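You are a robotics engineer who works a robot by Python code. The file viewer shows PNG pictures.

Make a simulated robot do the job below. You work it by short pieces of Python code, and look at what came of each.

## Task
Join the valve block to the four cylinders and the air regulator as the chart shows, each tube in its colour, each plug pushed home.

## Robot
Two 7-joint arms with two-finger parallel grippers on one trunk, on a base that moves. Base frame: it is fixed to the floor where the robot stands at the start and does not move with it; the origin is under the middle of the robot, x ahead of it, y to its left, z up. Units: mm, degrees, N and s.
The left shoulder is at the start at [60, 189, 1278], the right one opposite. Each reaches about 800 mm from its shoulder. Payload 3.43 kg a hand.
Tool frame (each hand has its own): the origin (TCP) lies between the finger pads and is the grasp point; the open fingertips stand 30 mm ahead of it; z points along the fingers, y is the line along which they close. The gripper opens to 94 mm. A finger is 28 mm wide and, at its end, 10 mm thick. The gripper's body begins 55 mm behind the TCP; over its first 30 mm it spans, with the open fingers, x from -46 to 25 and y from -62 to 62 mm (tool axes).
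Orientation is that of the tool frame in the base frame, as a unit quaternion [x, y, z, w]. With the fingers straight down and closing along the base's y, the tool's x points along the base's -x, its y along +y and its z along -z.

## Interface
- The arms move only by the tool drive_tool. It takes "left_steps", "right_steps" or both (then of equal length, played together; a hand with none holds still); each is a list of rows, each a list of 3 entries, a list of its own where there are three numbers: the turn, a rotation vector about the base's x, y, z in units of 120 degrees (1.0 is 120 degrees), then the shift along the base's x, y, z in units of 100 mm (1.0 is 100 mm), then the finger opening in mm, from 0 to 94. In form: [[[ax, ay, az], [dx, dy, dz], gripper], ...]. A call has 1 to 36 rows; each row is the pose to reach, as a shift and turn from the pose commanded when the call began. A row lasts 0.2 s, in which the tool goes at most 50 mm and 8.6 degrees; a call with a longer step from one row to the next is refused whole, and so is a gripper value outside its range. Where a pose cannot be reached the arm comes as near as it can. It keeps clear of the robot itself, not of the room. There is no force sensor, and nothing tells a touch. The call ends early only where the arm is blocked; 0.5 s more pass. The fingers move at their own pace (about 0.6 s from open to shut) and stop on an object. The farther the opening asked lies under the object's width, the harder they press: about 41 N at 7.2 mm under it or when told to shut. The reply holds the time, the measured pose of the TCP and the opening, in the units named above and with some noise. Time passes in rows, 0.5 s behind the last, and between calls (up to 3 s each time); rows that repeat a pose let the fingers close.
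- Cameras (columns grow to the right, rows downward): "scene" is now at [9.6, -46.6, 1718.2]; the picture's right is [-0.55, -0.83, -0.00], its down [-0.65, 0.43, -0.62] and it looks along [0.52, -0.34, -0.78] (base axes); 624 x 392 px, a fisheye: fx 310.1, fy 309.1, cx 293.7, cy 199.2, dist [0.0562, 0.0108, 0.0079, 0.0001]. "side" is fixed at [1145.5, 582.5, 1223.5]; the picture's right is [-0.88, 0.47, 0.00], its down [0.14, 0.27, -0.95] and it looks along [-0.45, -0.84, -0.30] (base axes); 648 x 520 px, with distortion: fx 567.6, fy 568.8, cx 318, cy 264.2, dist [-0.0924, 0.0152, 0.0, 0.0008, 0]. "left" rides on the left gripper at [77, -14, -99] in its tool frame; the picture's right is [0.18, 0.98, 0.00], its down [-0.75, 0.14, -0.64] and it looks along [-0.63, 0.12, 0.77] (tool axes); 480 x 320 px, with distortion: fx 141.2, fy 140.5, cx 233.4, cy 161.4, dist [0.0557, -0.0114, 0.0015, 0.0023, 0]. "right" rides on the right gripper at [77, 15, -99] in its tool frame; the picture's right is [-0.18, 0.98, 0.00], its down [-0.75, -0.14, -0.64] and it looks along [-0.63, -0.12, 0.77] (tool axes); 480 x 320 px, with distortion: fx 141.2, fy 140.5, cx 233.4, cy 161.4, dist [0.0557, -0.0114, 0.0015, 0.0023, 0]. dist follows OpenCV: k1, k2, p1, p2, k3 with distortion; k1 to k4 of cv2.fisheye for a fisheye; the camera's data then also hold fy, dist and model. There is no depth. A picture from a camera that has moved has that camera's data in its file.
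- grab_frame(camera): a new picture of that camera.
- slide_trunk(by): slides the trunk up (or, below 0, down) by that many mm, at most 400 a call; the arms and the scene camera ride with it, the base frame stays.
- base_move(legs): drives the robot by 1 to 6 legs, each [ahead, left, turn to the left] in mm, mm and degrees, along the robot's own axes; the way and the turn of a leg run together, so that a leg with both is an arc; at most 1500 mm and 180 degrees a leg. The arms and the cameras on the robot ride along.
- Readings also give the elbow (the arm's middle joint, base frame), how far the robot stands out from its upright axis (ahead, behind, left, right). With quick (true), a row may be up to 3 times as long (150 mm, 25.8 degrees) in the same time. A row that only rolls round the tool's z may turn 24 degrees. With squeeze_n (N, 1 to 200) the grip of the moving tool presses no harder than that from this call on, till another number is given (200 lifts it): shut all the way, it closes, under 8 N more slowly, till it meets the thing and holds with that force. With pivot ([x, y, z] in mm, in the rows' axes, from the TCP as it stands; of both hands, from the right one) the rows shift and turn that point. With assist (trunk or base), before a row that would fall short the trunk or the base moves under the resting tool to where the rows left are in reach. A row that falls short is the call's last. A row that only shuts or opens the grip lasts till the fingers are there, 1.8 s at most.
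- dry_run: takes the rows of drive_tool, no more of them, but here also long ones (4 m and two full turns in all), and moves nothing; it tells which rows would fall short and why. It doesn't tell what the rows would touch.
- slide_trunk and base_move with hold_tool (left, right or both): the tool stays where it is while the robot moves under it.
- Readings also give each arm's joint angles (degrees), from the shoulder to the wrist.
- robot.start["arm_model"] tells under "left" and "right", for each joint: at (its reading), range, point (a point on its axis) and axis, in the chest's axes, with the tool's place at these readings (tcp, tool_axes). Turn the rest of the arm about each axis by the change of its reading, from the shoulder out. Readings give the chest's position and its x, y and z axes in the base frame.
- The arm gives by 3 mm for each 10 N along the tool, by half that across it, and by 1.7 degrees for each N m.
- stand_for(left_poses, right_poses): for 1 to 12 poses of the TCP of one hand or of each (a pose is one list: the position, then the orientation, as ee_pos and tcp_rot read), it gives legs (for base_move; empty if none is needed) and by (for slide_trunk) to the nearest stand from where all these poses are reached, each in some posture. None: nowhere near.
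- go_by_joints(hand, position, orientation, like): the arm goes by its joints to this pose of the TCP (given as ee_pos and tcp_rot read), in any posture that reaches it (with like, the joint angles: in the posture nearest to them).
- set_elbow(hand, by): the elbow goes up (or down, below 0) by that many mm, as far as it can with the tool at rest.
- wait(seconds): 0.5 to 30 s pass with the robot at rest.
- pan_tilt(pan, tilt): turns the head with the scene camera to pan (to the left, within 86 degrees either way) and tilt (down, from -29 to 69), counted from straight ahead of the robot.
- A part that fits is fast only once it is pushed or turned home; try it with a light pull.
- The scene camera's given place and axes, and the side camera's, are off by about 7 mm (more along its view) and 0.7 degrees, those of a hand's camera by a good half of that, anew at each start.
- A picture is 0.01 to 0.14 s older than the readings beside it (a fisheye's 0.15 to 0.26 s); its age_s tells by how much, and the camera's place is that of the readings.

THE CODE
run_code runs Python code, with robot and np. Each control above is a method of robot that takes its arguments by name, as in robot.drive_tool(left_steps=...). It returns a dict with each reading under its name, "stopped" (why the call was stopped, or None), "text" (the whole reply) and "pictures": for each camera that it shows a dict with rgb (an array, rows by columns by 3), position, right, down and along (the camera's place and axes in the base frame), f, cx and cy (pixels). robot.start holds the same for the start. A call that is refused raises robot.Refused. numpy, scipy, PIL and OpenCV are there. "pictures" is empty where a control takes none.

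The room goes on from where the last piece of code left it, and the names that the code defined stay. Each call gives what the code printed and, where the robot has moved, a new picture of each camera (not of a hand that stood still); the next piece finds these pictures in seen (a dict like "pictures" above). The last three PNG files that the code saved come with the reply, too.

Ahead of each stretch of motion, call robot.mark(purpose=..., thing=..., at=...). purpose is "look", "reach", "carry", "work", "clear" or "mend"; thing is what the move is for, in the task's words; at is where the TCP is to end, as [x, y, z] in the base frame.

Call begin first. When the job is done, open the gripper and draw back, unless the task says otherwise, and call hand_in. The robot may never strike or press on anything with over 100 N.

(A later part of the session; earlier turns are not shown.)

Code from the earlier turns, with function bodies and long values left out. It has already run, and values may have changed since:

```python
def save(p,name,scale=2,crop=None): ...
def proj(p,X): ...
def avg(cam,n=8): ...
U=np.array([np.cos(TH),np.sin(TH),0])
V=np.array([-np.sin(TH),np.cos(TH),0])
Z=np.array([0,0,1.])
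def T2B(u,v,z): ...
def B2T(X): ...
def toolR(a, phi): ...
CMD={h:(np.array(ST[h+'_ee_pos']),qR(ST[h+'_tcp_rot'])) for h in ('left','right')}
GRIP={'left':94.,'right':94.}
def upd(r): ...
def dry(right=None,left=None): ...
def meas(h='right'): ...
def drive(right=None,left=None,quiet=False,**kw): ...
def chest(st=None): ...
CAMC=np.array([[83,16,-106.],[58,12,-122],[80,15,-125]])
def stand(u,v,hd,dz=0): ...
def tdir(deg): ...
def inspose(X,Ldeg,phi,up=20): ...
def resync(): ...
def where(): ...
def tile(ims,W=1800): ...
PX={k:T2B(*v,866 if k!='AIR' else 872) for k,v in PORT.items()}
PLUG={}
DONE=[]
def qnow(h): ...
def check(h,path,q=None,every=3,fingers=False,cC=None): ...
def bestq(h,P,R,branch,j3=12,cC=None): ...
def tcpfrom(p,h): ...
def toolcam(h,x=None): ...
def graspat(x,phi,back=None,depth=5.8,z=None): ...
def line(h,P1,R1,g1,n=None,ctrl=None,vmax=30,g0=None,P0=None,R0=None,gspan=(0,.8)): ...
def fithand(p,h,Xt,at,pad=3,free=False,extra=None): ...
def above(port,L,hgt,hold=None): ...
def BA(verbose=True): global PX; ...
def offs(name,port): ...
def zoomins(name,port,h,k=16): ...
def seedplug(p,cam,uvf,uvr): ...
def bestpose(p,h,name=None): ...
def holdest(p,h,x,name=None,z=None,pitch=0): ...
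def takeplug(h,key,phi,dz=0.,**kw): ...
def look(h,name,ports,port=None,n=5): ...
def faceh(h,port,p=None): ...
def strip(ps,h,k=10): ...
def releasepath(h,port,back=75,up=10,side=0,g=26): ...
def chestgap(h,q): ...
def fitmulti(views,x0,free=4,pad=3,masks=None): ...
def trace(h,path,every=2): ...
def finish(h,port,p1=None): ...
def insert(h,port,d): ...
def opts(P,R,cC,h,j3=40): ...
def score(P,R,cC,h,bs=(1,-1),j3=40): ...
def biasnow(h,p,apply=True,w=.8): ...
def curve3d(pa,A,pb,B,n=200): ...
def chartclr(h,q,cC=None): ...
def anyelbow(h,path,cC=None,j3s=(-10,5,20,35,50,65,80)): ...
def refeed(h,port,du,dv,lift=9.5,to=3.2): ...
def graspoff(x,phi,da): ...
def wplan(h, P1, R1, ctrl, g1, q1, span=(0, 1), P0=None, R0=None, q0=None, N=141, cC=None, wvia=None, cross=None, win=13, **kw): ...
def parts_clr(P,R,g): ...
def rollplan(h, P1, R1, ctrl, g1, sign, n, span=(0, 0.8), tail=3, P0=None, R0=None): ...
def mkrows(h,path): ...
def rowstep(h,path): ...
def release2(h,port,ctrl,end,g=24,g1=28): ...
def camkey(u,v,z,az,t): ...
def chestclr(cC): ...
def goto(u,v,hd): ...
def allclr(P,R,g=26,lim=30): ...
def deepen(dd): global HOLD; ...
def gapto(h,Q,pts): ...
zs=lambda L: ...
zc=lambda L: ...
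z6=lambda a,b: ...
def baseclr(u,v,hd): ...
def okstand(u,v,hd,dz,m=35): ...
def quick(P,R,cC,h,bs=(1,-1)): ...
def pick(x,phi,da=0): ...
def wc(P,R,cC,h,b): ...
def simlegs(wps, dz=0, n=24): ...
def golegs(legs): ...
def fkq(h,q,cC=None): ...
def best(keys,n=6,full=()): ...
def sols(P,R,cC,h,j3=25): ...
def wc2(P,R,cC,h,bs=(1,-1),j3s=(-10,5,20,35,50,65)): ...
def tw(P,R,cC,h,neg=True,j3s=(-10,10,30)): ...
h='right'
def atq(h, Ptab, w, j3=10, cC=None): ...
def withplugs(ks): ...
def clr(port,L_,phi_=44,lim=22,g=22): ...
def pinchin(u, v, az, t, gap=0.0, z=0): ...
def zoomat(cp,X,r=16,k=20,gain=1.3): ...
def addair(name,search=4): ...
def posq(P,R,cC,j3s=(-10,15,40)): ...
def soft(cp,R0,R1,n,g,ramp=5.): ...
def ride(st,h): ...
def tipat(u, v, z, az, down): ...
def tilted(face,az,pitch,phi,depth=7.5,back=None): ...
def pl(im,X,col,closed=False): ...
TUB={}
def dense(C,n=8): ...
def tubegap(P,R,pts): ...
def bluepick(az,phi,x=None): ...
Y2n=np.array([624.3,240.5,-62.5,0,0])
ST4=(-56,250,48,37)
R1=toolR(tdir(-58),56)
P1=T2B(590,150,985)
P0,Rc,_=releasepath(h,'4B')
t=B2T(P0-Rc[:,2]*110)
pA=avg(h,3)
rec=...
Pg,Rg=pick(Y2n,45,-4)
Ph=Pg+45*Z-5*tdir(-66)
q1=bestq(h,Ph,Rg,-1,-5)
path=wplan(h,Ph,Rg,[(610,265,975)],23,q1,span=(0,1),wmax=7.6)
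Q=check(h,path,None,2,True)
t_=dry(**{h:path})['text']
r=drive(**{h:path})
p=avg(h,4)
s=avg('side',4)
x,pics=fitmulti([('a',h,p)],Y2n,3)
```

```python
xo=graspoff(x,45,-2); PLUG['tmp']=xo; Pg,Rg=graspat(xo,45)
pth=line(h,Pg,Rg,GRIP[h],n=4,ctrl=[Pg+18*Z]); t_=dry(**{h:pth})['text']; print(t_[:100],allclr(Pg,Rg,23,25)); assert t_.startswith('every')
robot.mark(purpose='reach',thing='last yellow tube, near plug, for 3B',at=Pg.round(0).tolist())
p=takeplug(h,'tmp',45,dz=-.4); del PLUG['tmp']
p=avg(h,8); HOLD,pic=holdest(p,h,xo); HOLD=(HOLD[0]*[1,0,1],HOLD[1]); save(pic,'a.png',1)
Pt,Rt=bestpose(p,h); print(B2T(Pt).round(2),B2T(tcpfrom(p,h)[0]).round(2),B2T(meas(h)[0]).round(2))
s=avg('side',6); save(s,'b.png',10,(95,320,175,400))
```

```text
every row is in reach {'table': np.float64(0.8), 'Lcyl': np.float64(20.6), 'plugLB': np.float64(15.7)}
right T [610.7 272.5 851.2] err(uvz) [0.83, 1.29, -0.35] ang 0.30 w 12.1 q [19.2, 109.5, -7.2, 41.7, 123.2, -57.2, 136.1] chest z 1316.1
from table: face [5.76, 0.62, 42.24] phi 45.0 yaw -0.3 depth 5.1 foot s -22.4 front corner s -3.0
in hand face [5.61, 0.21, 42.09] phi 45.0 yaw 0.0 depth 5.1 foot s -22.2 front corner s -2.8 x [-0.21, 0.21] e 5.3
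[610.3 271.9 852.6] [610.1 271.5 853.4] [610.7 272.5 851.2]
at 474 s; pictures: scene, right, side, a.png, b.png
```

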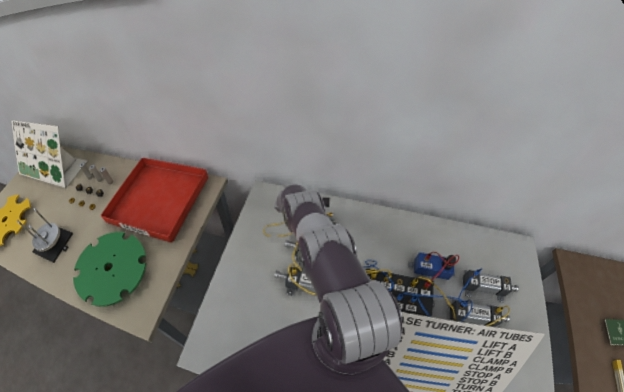

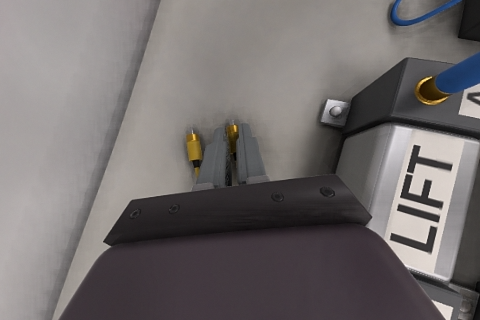

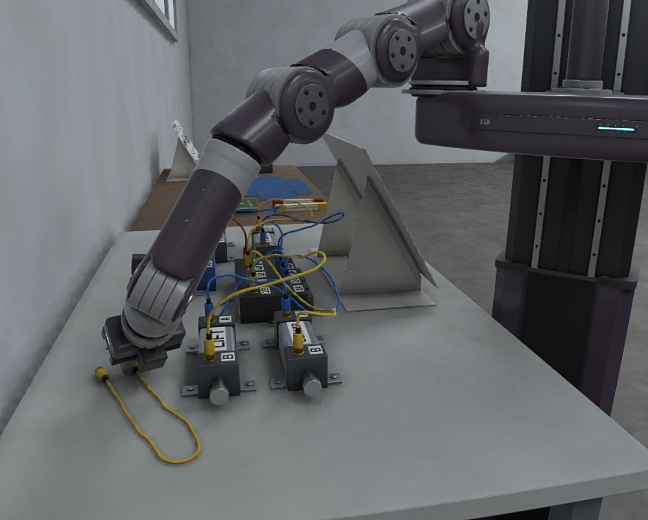

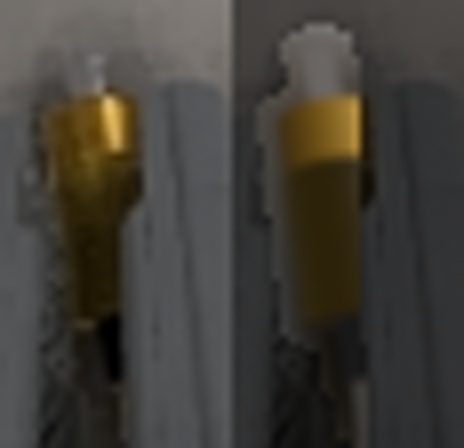

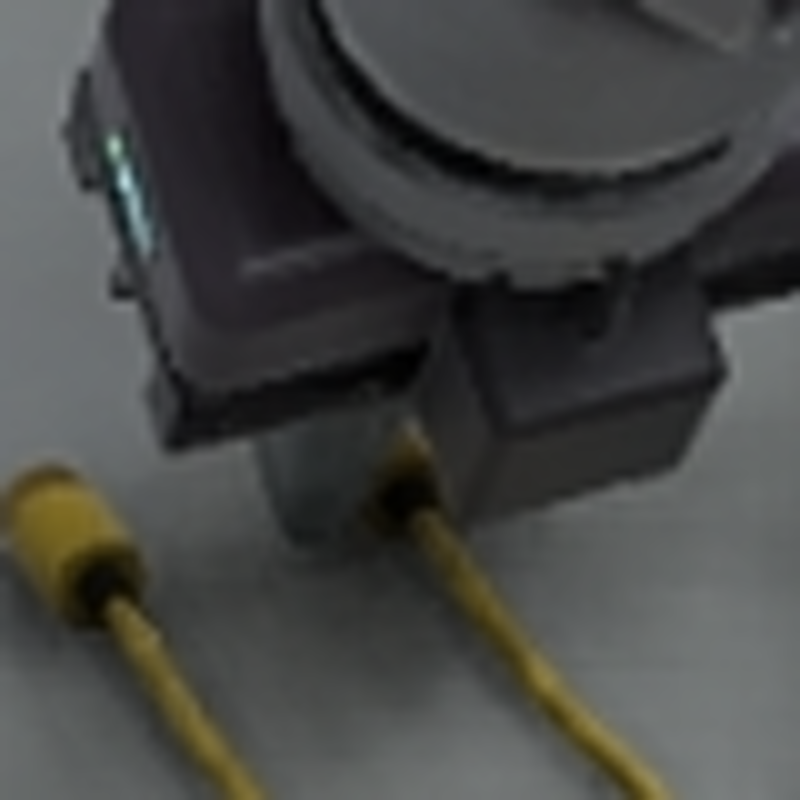

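```python
for L in (12,15,18): print(L,sols(*above('3B',L,-7),chest(),h,-10),clr('3B',L,45,30,19))
P2,R2=above('3B',16,20); q2=bestq(h,P2,R2,-1,-8); print(q2.round(0),B2T(P2))
path=wplan(h,P2,R2,[(615,265,915),(660,130,900),(660,-10,930),(520,0,985),(452,8,975)],0,q2,span=(.2,.88),wvia=[(-8,128,-50,70)],wmax=7.6)
Q=check(h,path,None,2,True); print(dry(**{h:path})['text'][:200], min(chestgap(h,q) for q in Q),rowstep(h,path)); anyelbow(h,path[::3])
for P,R,g in path[::2]:
    a=R@HOLD[1]; print(B2T(P+R@HOLD[0]).round(0),np.round([a@U,a@V,a[2]],2),'cam',B2T(P+R@CAMC[0]).round(0),{k:tubegap(P,R,dense(TUB[k])) for k in ('2B','2A')})
```

```text
12 [64, 101, -12, 59, 160, -74, -15] tw 144 c50plugAIR g133 {'table': 28, 'plug2B': 5, 'plug4B': 16}
15 [63, 100, -12, 61, 158, -72, -16] tw 142 c53plug1B g134 {'table': 28, 'plug2B': 4, 'plug4B': 16}
18 [62, 100, -12, 64, 156, -71, -16] tw 140 c50plug1B g136 {'table': 28, 'plug2B': 4, 'plug4B': 16}
[ 63.  93.  -8.  66. 157. -71. -15.] [448.3   7.  923.8]
0 [612. 267. 865.] [ 20 107  -7  44 123 -57 135] e 0.000 clr 14 table
2 [627. 203. 898.] [ 28 100  -6  51 123 -57 134] e 0.000 clr 47 table
4 [630. 146. 912.] [ 35  95  -6  57 124 -54 116] e 0.000 clr 58 table
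6 [623. 106. 922.] [ 40  92  -6  61 125 -51  98] e 0.000 clr 68 table
8 [611.  75. 931.] [ 44  89  -6  65 127 -50  81] e 0.000 clr 58 wall
10 [594.  51. 940.] [ 48  87  -6  69 129 -50  63] e 0.000 clr 55 wall
12 [573.  32. 948.] [ 51  85  -6  71 133 -52  46] e 0.000 clr 60 wall
14 [546.  18. 955.] [ 53  84  -7  73 138 -55  28] e 0.000 clr 72 wall
16 [516.  10. 960.] [ 56  84  -7  73 145 -61  10] e 0.000 clr 74 plug2B
18 [486.   6. 959.] [ 60  86  -8  71 152 -67  -6] e 0.000 clr 54 plug2B
20 [452.   7. 938.] [ 63  90  -7  68 157 -71 -15] e 0.000 clr 25 plug2B
21 [448.   7. 924.] [ 63  93  -7  66 157 -71 -15] e 0.000 clr 23 valve
rows 22 min clr 14 table at 0 max e 0.000 max dq [5. 4. 1. 4. 4. 3. 9.] steps 41.9 7.3
every row is in reach 143.03789567152933 7.921793402894651
chart/wall clr by elbow {-10: 38, 5: 38, 20: 38, 35: 38, 50: 38}
[625. 236. 839.] [ 0.4 -0.9  0. ] cam [592. 276. 999.] {'2B': 204, '2A': 182}
[636. 170. 872.] [ 0.3 -1.  -0. ] cam [ 611.  215. 1032.] {'2B': 196, '2A': 164}
[637. 114. 884.] [ 0.4 -0.9 -0.1] cam [ 642.  157. 1046.] {'2B': 173, '2A': 135}
[629.  76. 892.] [ 0.5 -0.8 -0.2] cam [ 661.  119. 1051.] {'2B': 151, '2A': 132}
[615.  46. 900.] [ 0.6 -0.8 -0.3] cam [ 672.   93. 1051.] {'2B': 139, '2A': 140}
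[596.  24. 907.] [ 0.6 -0.7 -0.5] cam [ 675.   75. 1046.] {'2B': 139, '2A': 132}
[570.   7. 914.] [ 0.6 -0.6 -0.6] cam [ 670.   63. 1037.] {'2B': 132, '2A': 129}
[539.  -4. 920.] [ 0.5 -0.4 -0.8] cam [ 658.   52. 1024.] {'2B': 111, '2A': 126}
[503.  -9. 924.] [ 0.3 -0.3 -0.9] cam [ 639.   43. 1009.] {'2B': 99, '2A': 126}
[466.  -6. 923.] [ 0.1 -0.1 -1. ] cam [615.  34. 990.] {'2B': 96, '2A': 120}
[427.  -0. 904.] [ 0. -0. -1.] cam [585.  29. 955.] {'2B': 69, '2A': 88}
at 474 s; pictures: scene, side
```

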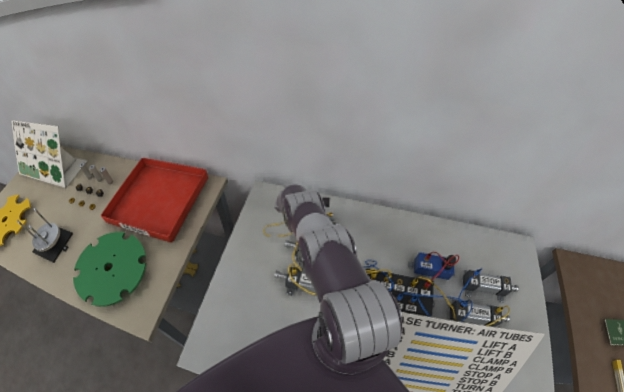

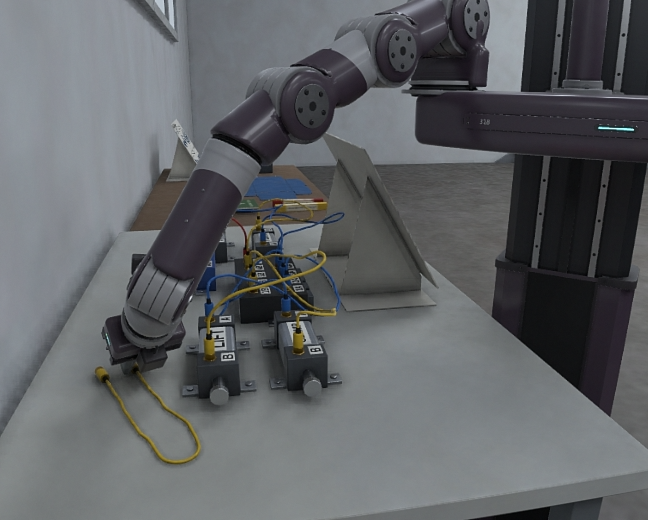

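```python
robot.mark(purpose='carry',thing='yellow plug to 3B',at=P2.round(0).tolist())
r=drive(**{h:path})
p,sdx,pics=look(h,'R27',['3B']); BA(False); d=offs('R27','3B')
Xf,_,pic=fithand(p,h,HOLD[0],HOLD[1])
save(p,'a.png',3); save(sdx,'b.png',5,(60,170,320,410)); save(zoomins('R27','3B',h),'c.png',1)
```

```text
right T [449.9   7.7 924.4] err(uvz) [1.64, 0.72, 0.56] ang 0.24 w 12.1 q [62.7, 90.6, -4.3, 65.4, 157.3, -70.6, -14.8] chest z 1316.7
R27 3B [425.6   0.1] amp 59 rel 0.15; 
R27 pin-port (u,v) [0.26, 1.22] face height 20.23 tilt [-0.12, -0.22] VN [-0.05, 0.57, 0.21, -0.05, -0.0, -0.0]
in hand face [5.58, -0.47, 42.06] phi 45.0 yaw 0.0 depth 5.1 foot s -22.2 front corner s -2.8 x [-0.04, -0.47] e 5.4
at 482 s; pictures: scene, right, side, a.png, b.png, c.png
```

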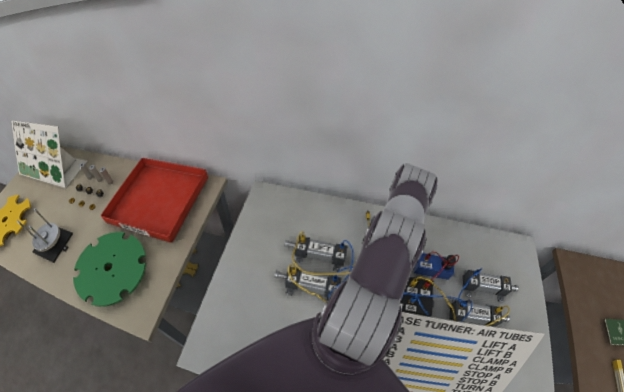

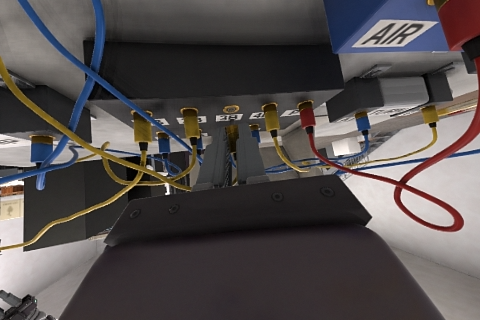

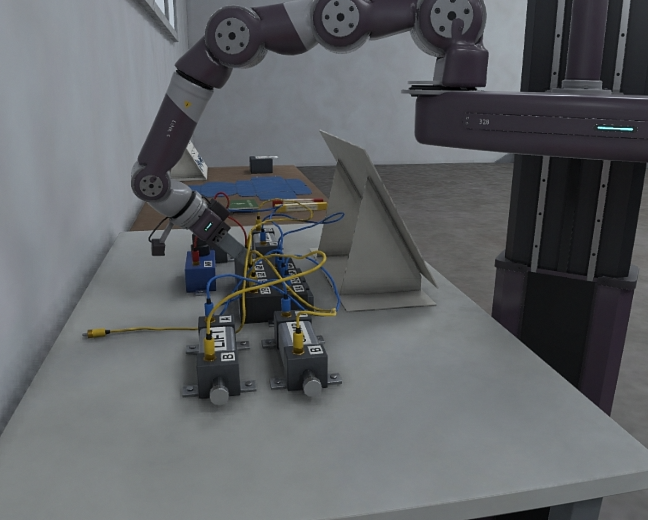

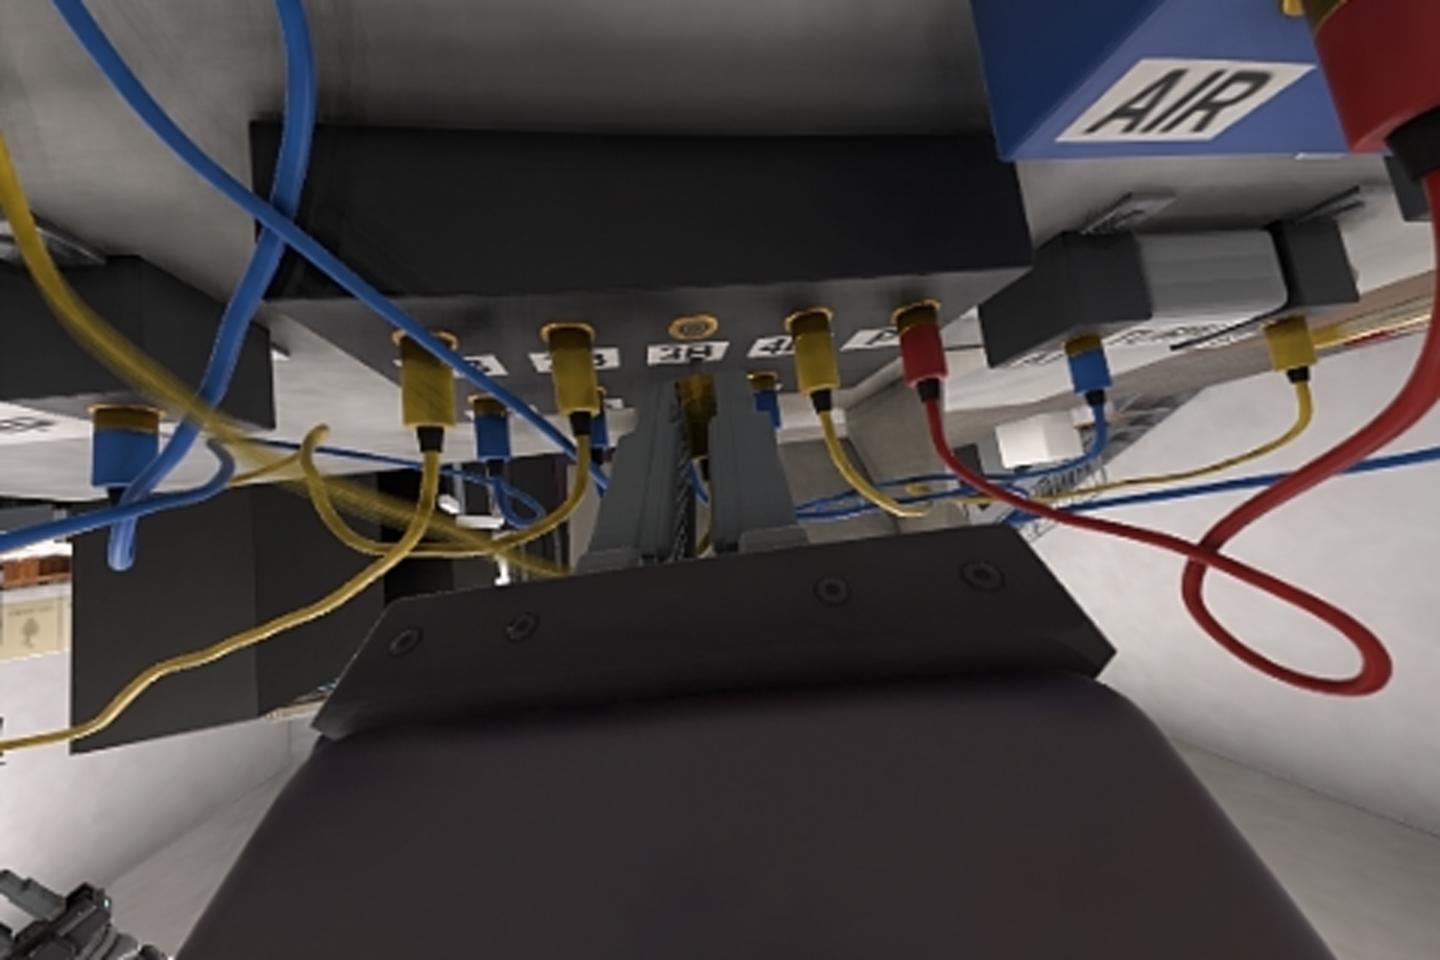

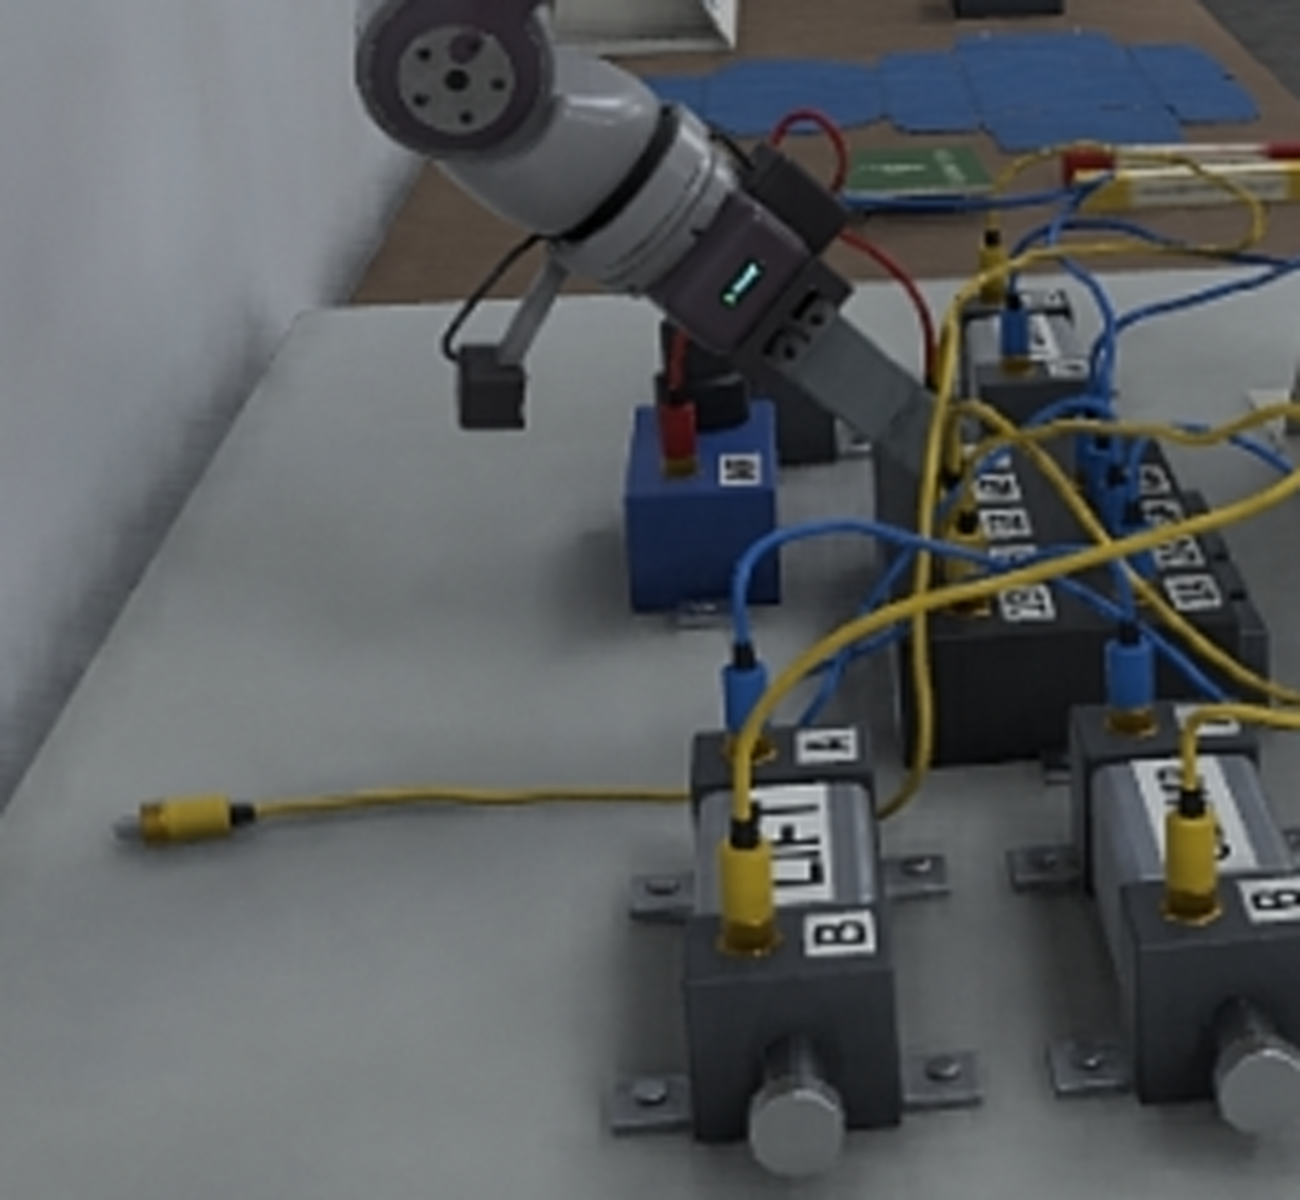

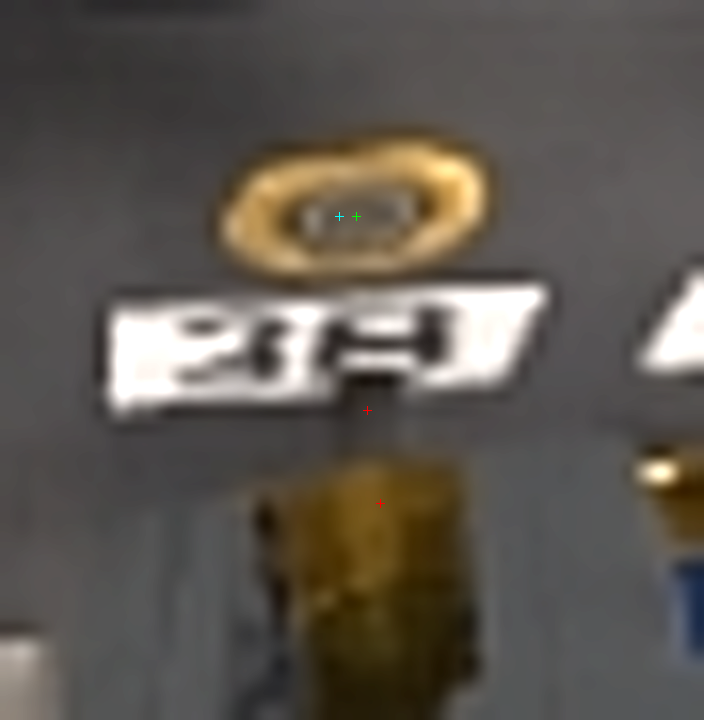

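```python
d=np.array([0.,1.5,20.2]); ok,ps=insert(h,'3B',d); print(ok); save(strip(ps,h),'a.png',1)
```

```text
right T [448.    6.6 909.6] err(uvz) [-0.33, 0.73, 2.6] ang 0.61 w 12.0 q [62.7, 94.1, -4.7, 61.5, 157.2, -71.5, -15.0] chest z 1316.9
   face h 5.98 (cmd 3.20) lag 2.78 lateral [0.39, 0.18]
right T [449.2   7.2 904.2] err(uvz) [0.96, 1.33, 6.9] ang 0.85 w 12.1 q [62.6, 96.0, -5.1, 59.2, 157.2, -72.6, -15.2] chest z 1316.2
   face h -0.19 (cmd -6.50) lag 6.31 lateral [0.68, -0.18]
right T [448.8   6.8 904.6] err(uvz) [0.54, 0.99, -1.72] ang 0.21 w 12.0 q [62.9, 94.0, -4.3, 61.8, 157.3, -70.4, -15.0] chest z 1315.6
   face h 0.78 (cmd 2.51) lag -1.73 lateral [0.94, 0.03]
   shift press->pull px None
True
at 486 s; pictures: scene, right, side, a.png
```

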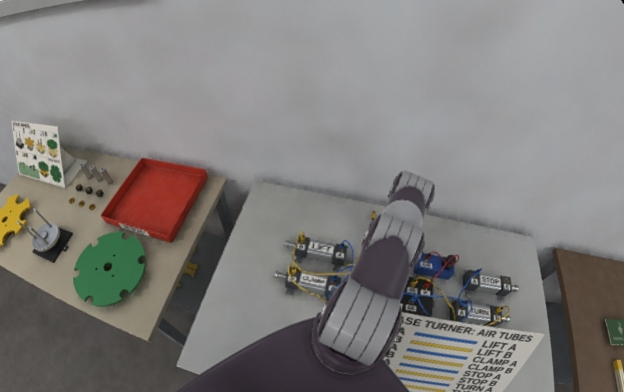

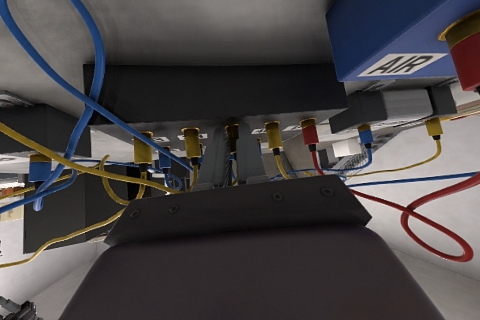

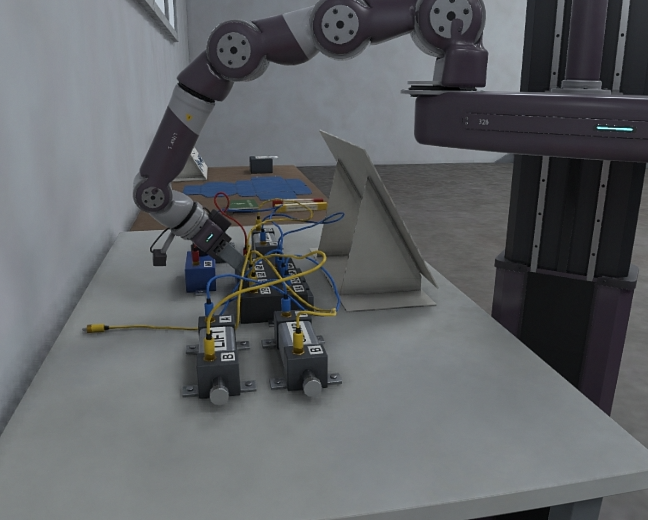

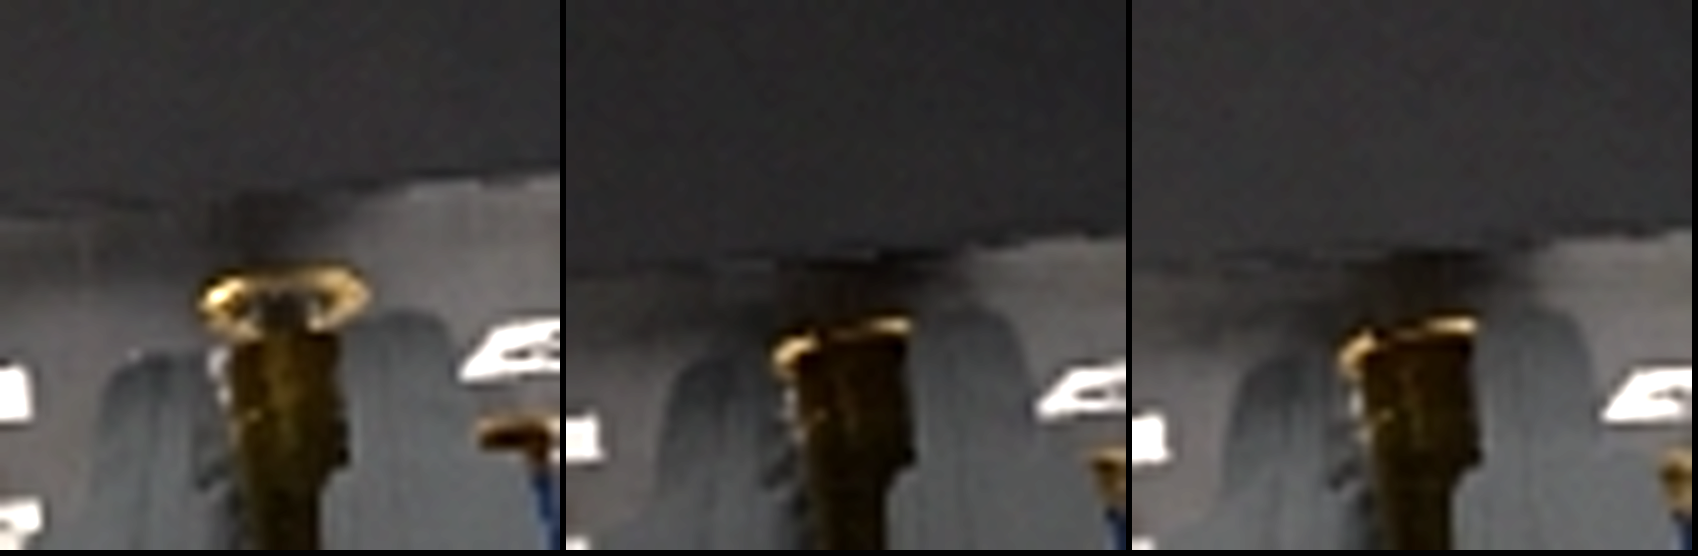

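```python
p=avg(h,8); print(faceh(h,'3B')[:2])
c=proj(toolcam(h),HOLD[0])[0]; x0,y0=int(c[0]),int(c[1])
for nm,q_ in (('press',ps[1]),('pull',ps[2]),('now',p)):
    I=np.array(q_.get('rgbf',q_['rgb']),float); W=np.clip(I[y0-9:y0+3,x0+2:x0+8,0]-I[y0-9:y0+3,x0+2:x0+8,2]-25,0,None)**2; yy=np.arange(y0-9,y0+3)
    W2=np.clip(I[y0-6:y0+6,x0-9:x0-5,0]-I[y0-6:y0+6,x0-9:x0-5,2]-25,0,None)**2
    print(nm,round((W.sum(1)*yy).sum()/W.sum(),2),round((W2.sum(1)*np.arange(y0-6,y0+6)).sum()/W2.sum(),2))
s=avg('side',6); sc=avg('scene',4)
x=seedplug(s,'side',(87,329),(103,328)); x,pics=fitmulti([('b','side',s)],np.r_[x,0,0],3); print(x)
save(s,'a.png',7,(70,230,270,350)); save(p,'b.png',7,(130,90,330,200))
```

```text
face h 0.76 (cmd 2.51) lag -1.75 lateral [0.95, 0.04]
(np.float64(0.7617844249411974), np.float64(2.5146591619285346))
press 124.05 126.84
pull 124.29 126.82
now 124.2 126.83
fit [710.5, 104.9, -0.0, 0.0, 0.0] rms 0.75
[710.5 104.9  -0.    0.    0. ]
at 486 s; pictures: a.png, b.png
```

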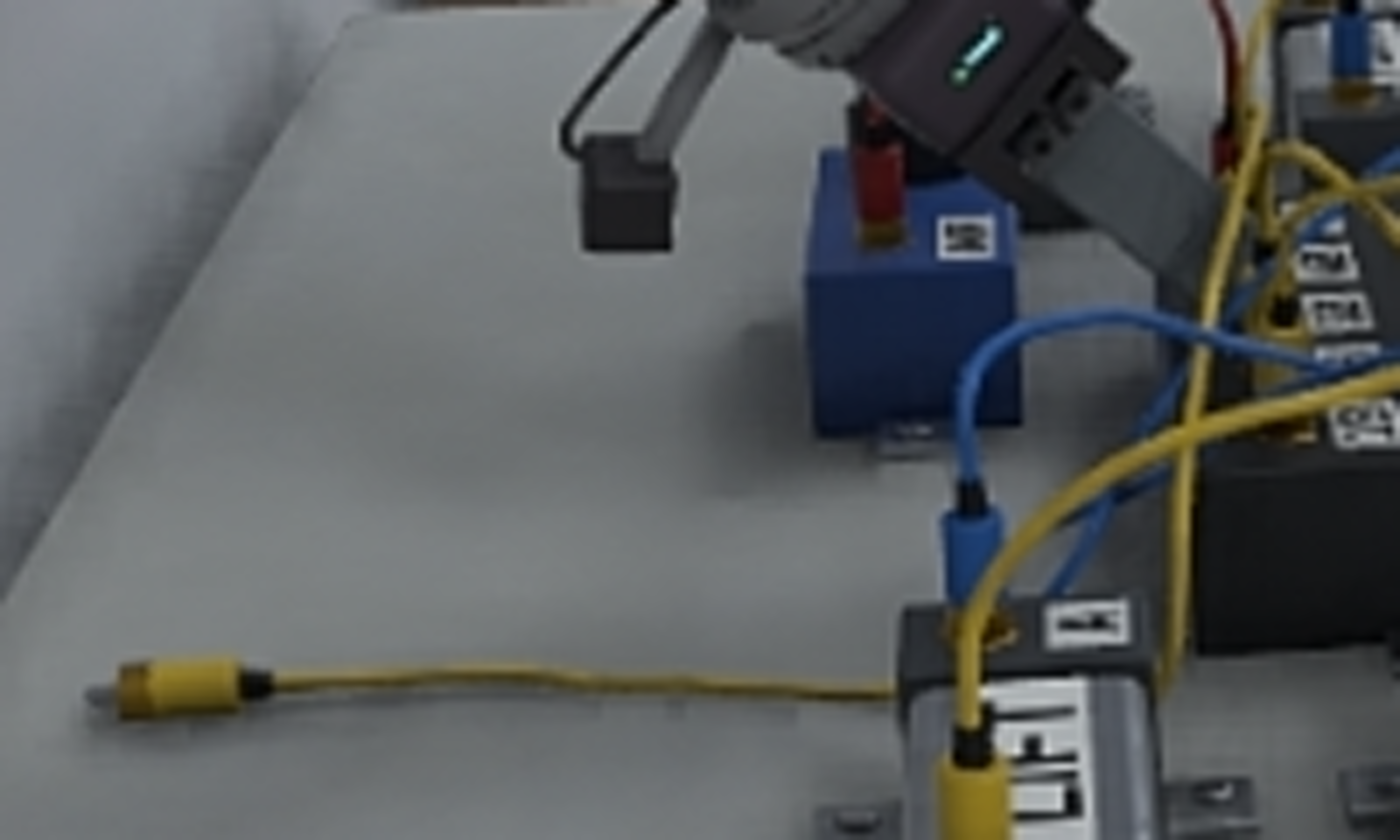

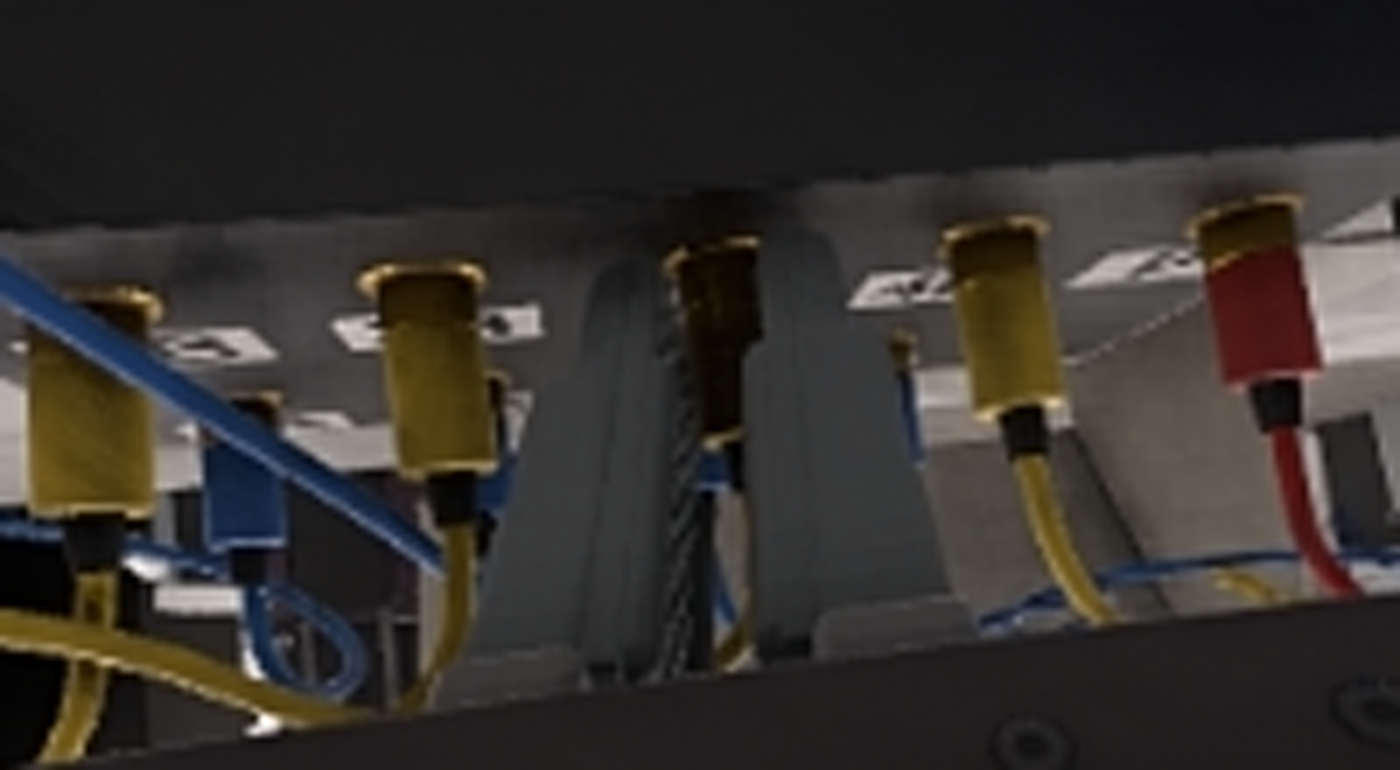

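```python
s=avg('side',4); x,pics=fitmulti([('b','side',s)],x,3)
withplugs(['3B'])
for da in (8,14,20): print(da,sols(*pick(x,45,da),chest(),h,-5),allclr(*pick(x,45,da),26,40))
for st in [(-50,-150,45,55),(0,-100,25,40),(20,-80,15,38),(36,-60,5,38)]:
    cC=stand(*st); print(st,okstand(*st),round(chestclr(cC)),np.round(baseclr(*st[:3])),'sh',B2T(cC[0]+cC[1]@[58.3,-187.4,0]).round(0))
    for L in (40,48,56): print('   SB',L,clr('SB',L,45,30),sols(*inspose(PX['SB'],L,45,-7),cC,h,-10))
Pg,Rg=pick(x,45,13); Ph=Pg+48*Z-8*tdir(x[2]+13); q1=bestq(h,Ph,Rg,1,-5); print(q1.round(0),B2T(Ph))
P0,Rc,_=releasepath(h,'3B'); t=B2T(P0-Rc[:,2]*120); print(t)
path=[(P0,Rc,19)]+wplan(h,Ph,Rg,[tuple(t),(630,80,985)],26,q1,span=(.15,.97),cross=150,win=18,wmax=7.6,P0=P0,R0=Rc,g0=19)
path=[(P,R,19 if i<3 else g) for i,(P,R,g) in enumerate(path)]
Q=check(h,path,None,2,True); print(dry(**{h:path})['text'][:200], min(chestgap(h,q) for q in Q),rowstep(h,path))
for P,R,g in path[::2]: print(B2T(P+30*R[:,2]).round(0),'cam',B2T(P+R@CAMC[0]).round(0),np.round([R[:,2]@U,R[:,2]@V,R[2,2]],2),round(g))
```

```text
fit [710.5, 104.9, -0.0, 0.0, 0.0] rms 0.76
8 [60, 98, -4, 71, 152, 31, 10] tw 161 c50table g133 | [60, 98, -4, 71, -28, -31, -170] tw -198 c50table g133 {'table': np.float64(0.8)}
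14 [62, 98, -4, 68, 139, 31, 16] tw 154 c50table g131 | [62, 98, -4, 68, -41, -31, -164] tw -205 c50table g131 {'wall': np.float64(38.6), 'table': np.float64(0.8)}
20 [64, 99, -4, 65, 126, 31, 22] tw 148 c50table g129 | [64, 99, -4, 65, -54, -31, -158] tw -211 c50table g129 {'wall': np.float64(36.7), 'table': np.float64(0.8)}
(-50, -150, 45, 55) True 44 [102.  32.] sh [ 124. -241. 1334.]
   SB 40 {'table': 28, 'Sfeet': 22, 'Srod': 14} --
   SB 48 {'table': 28, 'Sfeet': 22, 'Srod': 15, 'plugSA': 25} [48, 111, -12, 45, 144, -72, -29] tw 115 c25plugSA g116
   SB 56 {'table': 28, 'Sfeet': 22, 'Srod': 15, 'plugSA': 17} [47, 107, -12, 56, 138, -64, -27] tw 111 c15plugSA g125
(0, -100, 25, 40) True 44 [172.  31.] sh [ 132. -245. 1319.]
   SB 40 {'table': 28, 'Sfeet': 22, 'Srod': 14} [30, 109, -12, 45, 149, -75, -26] tw 122 c29Scyl g133
   SB 48 {'table': 28, 'Sfeet': 22, 'Srod': 15, 'plugSA': 25} [28, 105, -12, 56, 144, -68, -25] tw 118 c25plugSA g142
   SB 56 {'table': 28, 'Sfeet': 22, 'Srod': 15, 'plugSA': 17} [26, 102, -12, 65, 137, -61, -24] tw 113 c15plugSA g150
(20, -80, 15, 38) True 47 [202.  34.] sh [ 125. -246. 1317.]
   SB 40 {'table': 28, 'Sfeet': 22, 'Srod': 14} [20, 111, -12, 40, 149, -78, -28] tw 121 c29Scyl g139
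   SB 48 {'table': 28, 'Sfeet': 22, 'Srod': 15, 'plugSA': 25} [18, 106, -12, 52, 144, -70, -27] tw 117 c26plugSA g150
   SB 56 {'table': 28, 'Sfeet': 22, 'Srod': 15, 'plugSA': 17} [16, 103, -12, 62, 138, -63, -25] tw 112 c15plugSA g159
(36, -60, 5, 38) True 44 [227.  39.] sh [ 110. -242. 1317.]
   SB 40 {'table': 28, 'Sfeet': 22, 'Srod': 14} --
   SB 48 {'table': 28, 'Sfeet': 22, 'Srod': 15, 'plugSA': 25} [8, 110, -12, 42, 145, -75, -31] tw 114 c26plugSA g139
   SB 56 {'table': 28, 'Sfeet': 22, 'Srod': 15, 'plugSA': 17} [7, 105, -12, 55, 139, -66, -29] tw 110 c15plugSA g147
[ 62.  89.  -4.  82. 144.  34.  11.] [669.7  98.7 899.9]
[529.8  29.2 989. ]
0 [448.   6. 904.] [ 63  95  -5  61 157 -71 -15] e 0.000 clr 1 plug3B
2 [482.  17. 934.] [ 60  90  -6  62 157 -71 -15] e 0.000 clr 25 plug2B
4 [524.  32. 956.] [ 57  81  -4  72 154 -57 -12] e 0.000 clr 67 plug2B
6 [555.  45. 965.] [ 56  73  -2  80 152 -41  -8] e 0.000 clr 75 wall
8 [582.  57. 965.] [ 57  69   0  86 151 -24  -4] e 0.000 clr 69 wall
10 [606.  68. 960.] [ 59  68   2  89 153  -7  -2] e 0.000 clr 69 wall
12 [629.  79. 949.] [ 60  76  -9  96 150  10   5] e 0.000 clr 72 wall
14 [653.  91. 927.] [ 62  83  -8  92 148  27   9] e 0.000 clr 65 wall
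16 [670.  99. 900.] [ 62  91  -8  84 144  34  11] e 0.000 clr 47 wall
rows 17 min clr 1 plug3B at 0 max e 0.000 max dq [ 2.  7. 12.  8.  3.  9.  5.] steps 32.6 7.1
every row is in reach 140.19457017810385 7.183738844735838
[428.  -0. 883.] cam [581.  27. 920.] [-0.7 -0.2 -0.7] 19
[464.  10. 911.] cam [613.  45. 958.] [-0.6 -0.2 -0.8] 19
[511.  23. 931.] cam [ 642.   74. 1008.] [-0.4 -0.3 -0.9] 21
[549.  37. 936.] cam [ 655.   90. 1044.] [-0.2 -0.3 -0.9] 22
[583.  51. 936.] cam [ 661.   95. 1069.] [ 0.  -0.2 -1. ] 23
[613.  65. 931.] cam [ 661.   90. 1082.] [ 0.2 -0.1 -1. ] 24
[642.  79. 922.] cam [ 658.   83. 1082.] [ 0.4 -0.  -0.9] 26
[672.  94. 903.] cam [ 655.   78. 1062.] [ 0.6  0.1 -0.8] 26
[690. 103. 879.] cam [ 657.   79. 1034.] [ 0.7  0.2 -0.7] 26
at 486 s; pictures: scene, side
```

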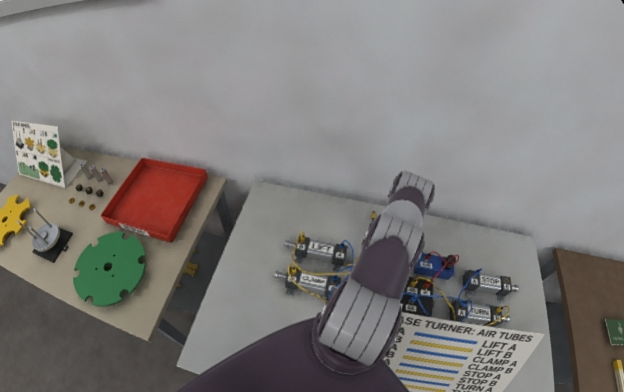

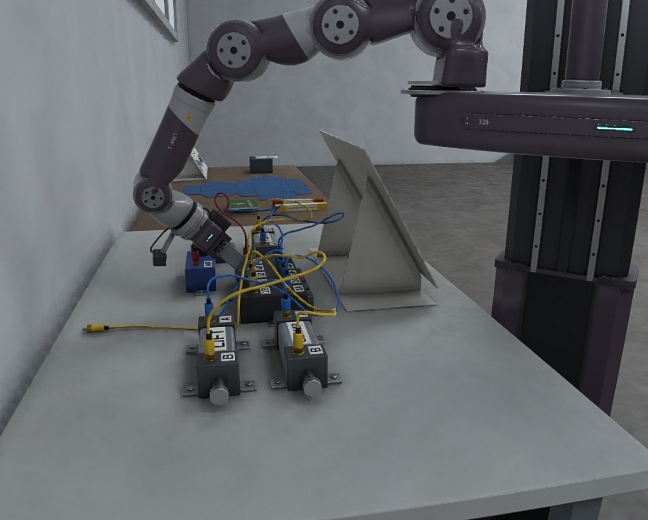

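```python
robot.mark(purpose='reach',thing='last yellow plug, for STOP B',at=Ph.round(0).tolist())
r=drive(**{h:path}); DONE.append('3B') if '3B' not in DONE else None; D0=list(DONE)
p=avg(h,4); s=avg('side',4); biasnow(h,p); save(p,'a.png',6,(160,70,320,200)); save(s,'b.png',6,(60,220,290,360))
```

```text
right T [670.5 100.4 901.1] err(uvz) [0.79, 1.73, 1.16] ang 0.12 w 26.1 q [62.2, 85.2, 2.8, 78.1, 143.6, 33.1, 11.7] chest z 1316.4
bias cam [1.28, 1.75, 0.63] meas [0.79, 1.73, 1.16] ang 0.13 0.12
at 490 s; pictures: scene, right, side, a.png, b.png
```

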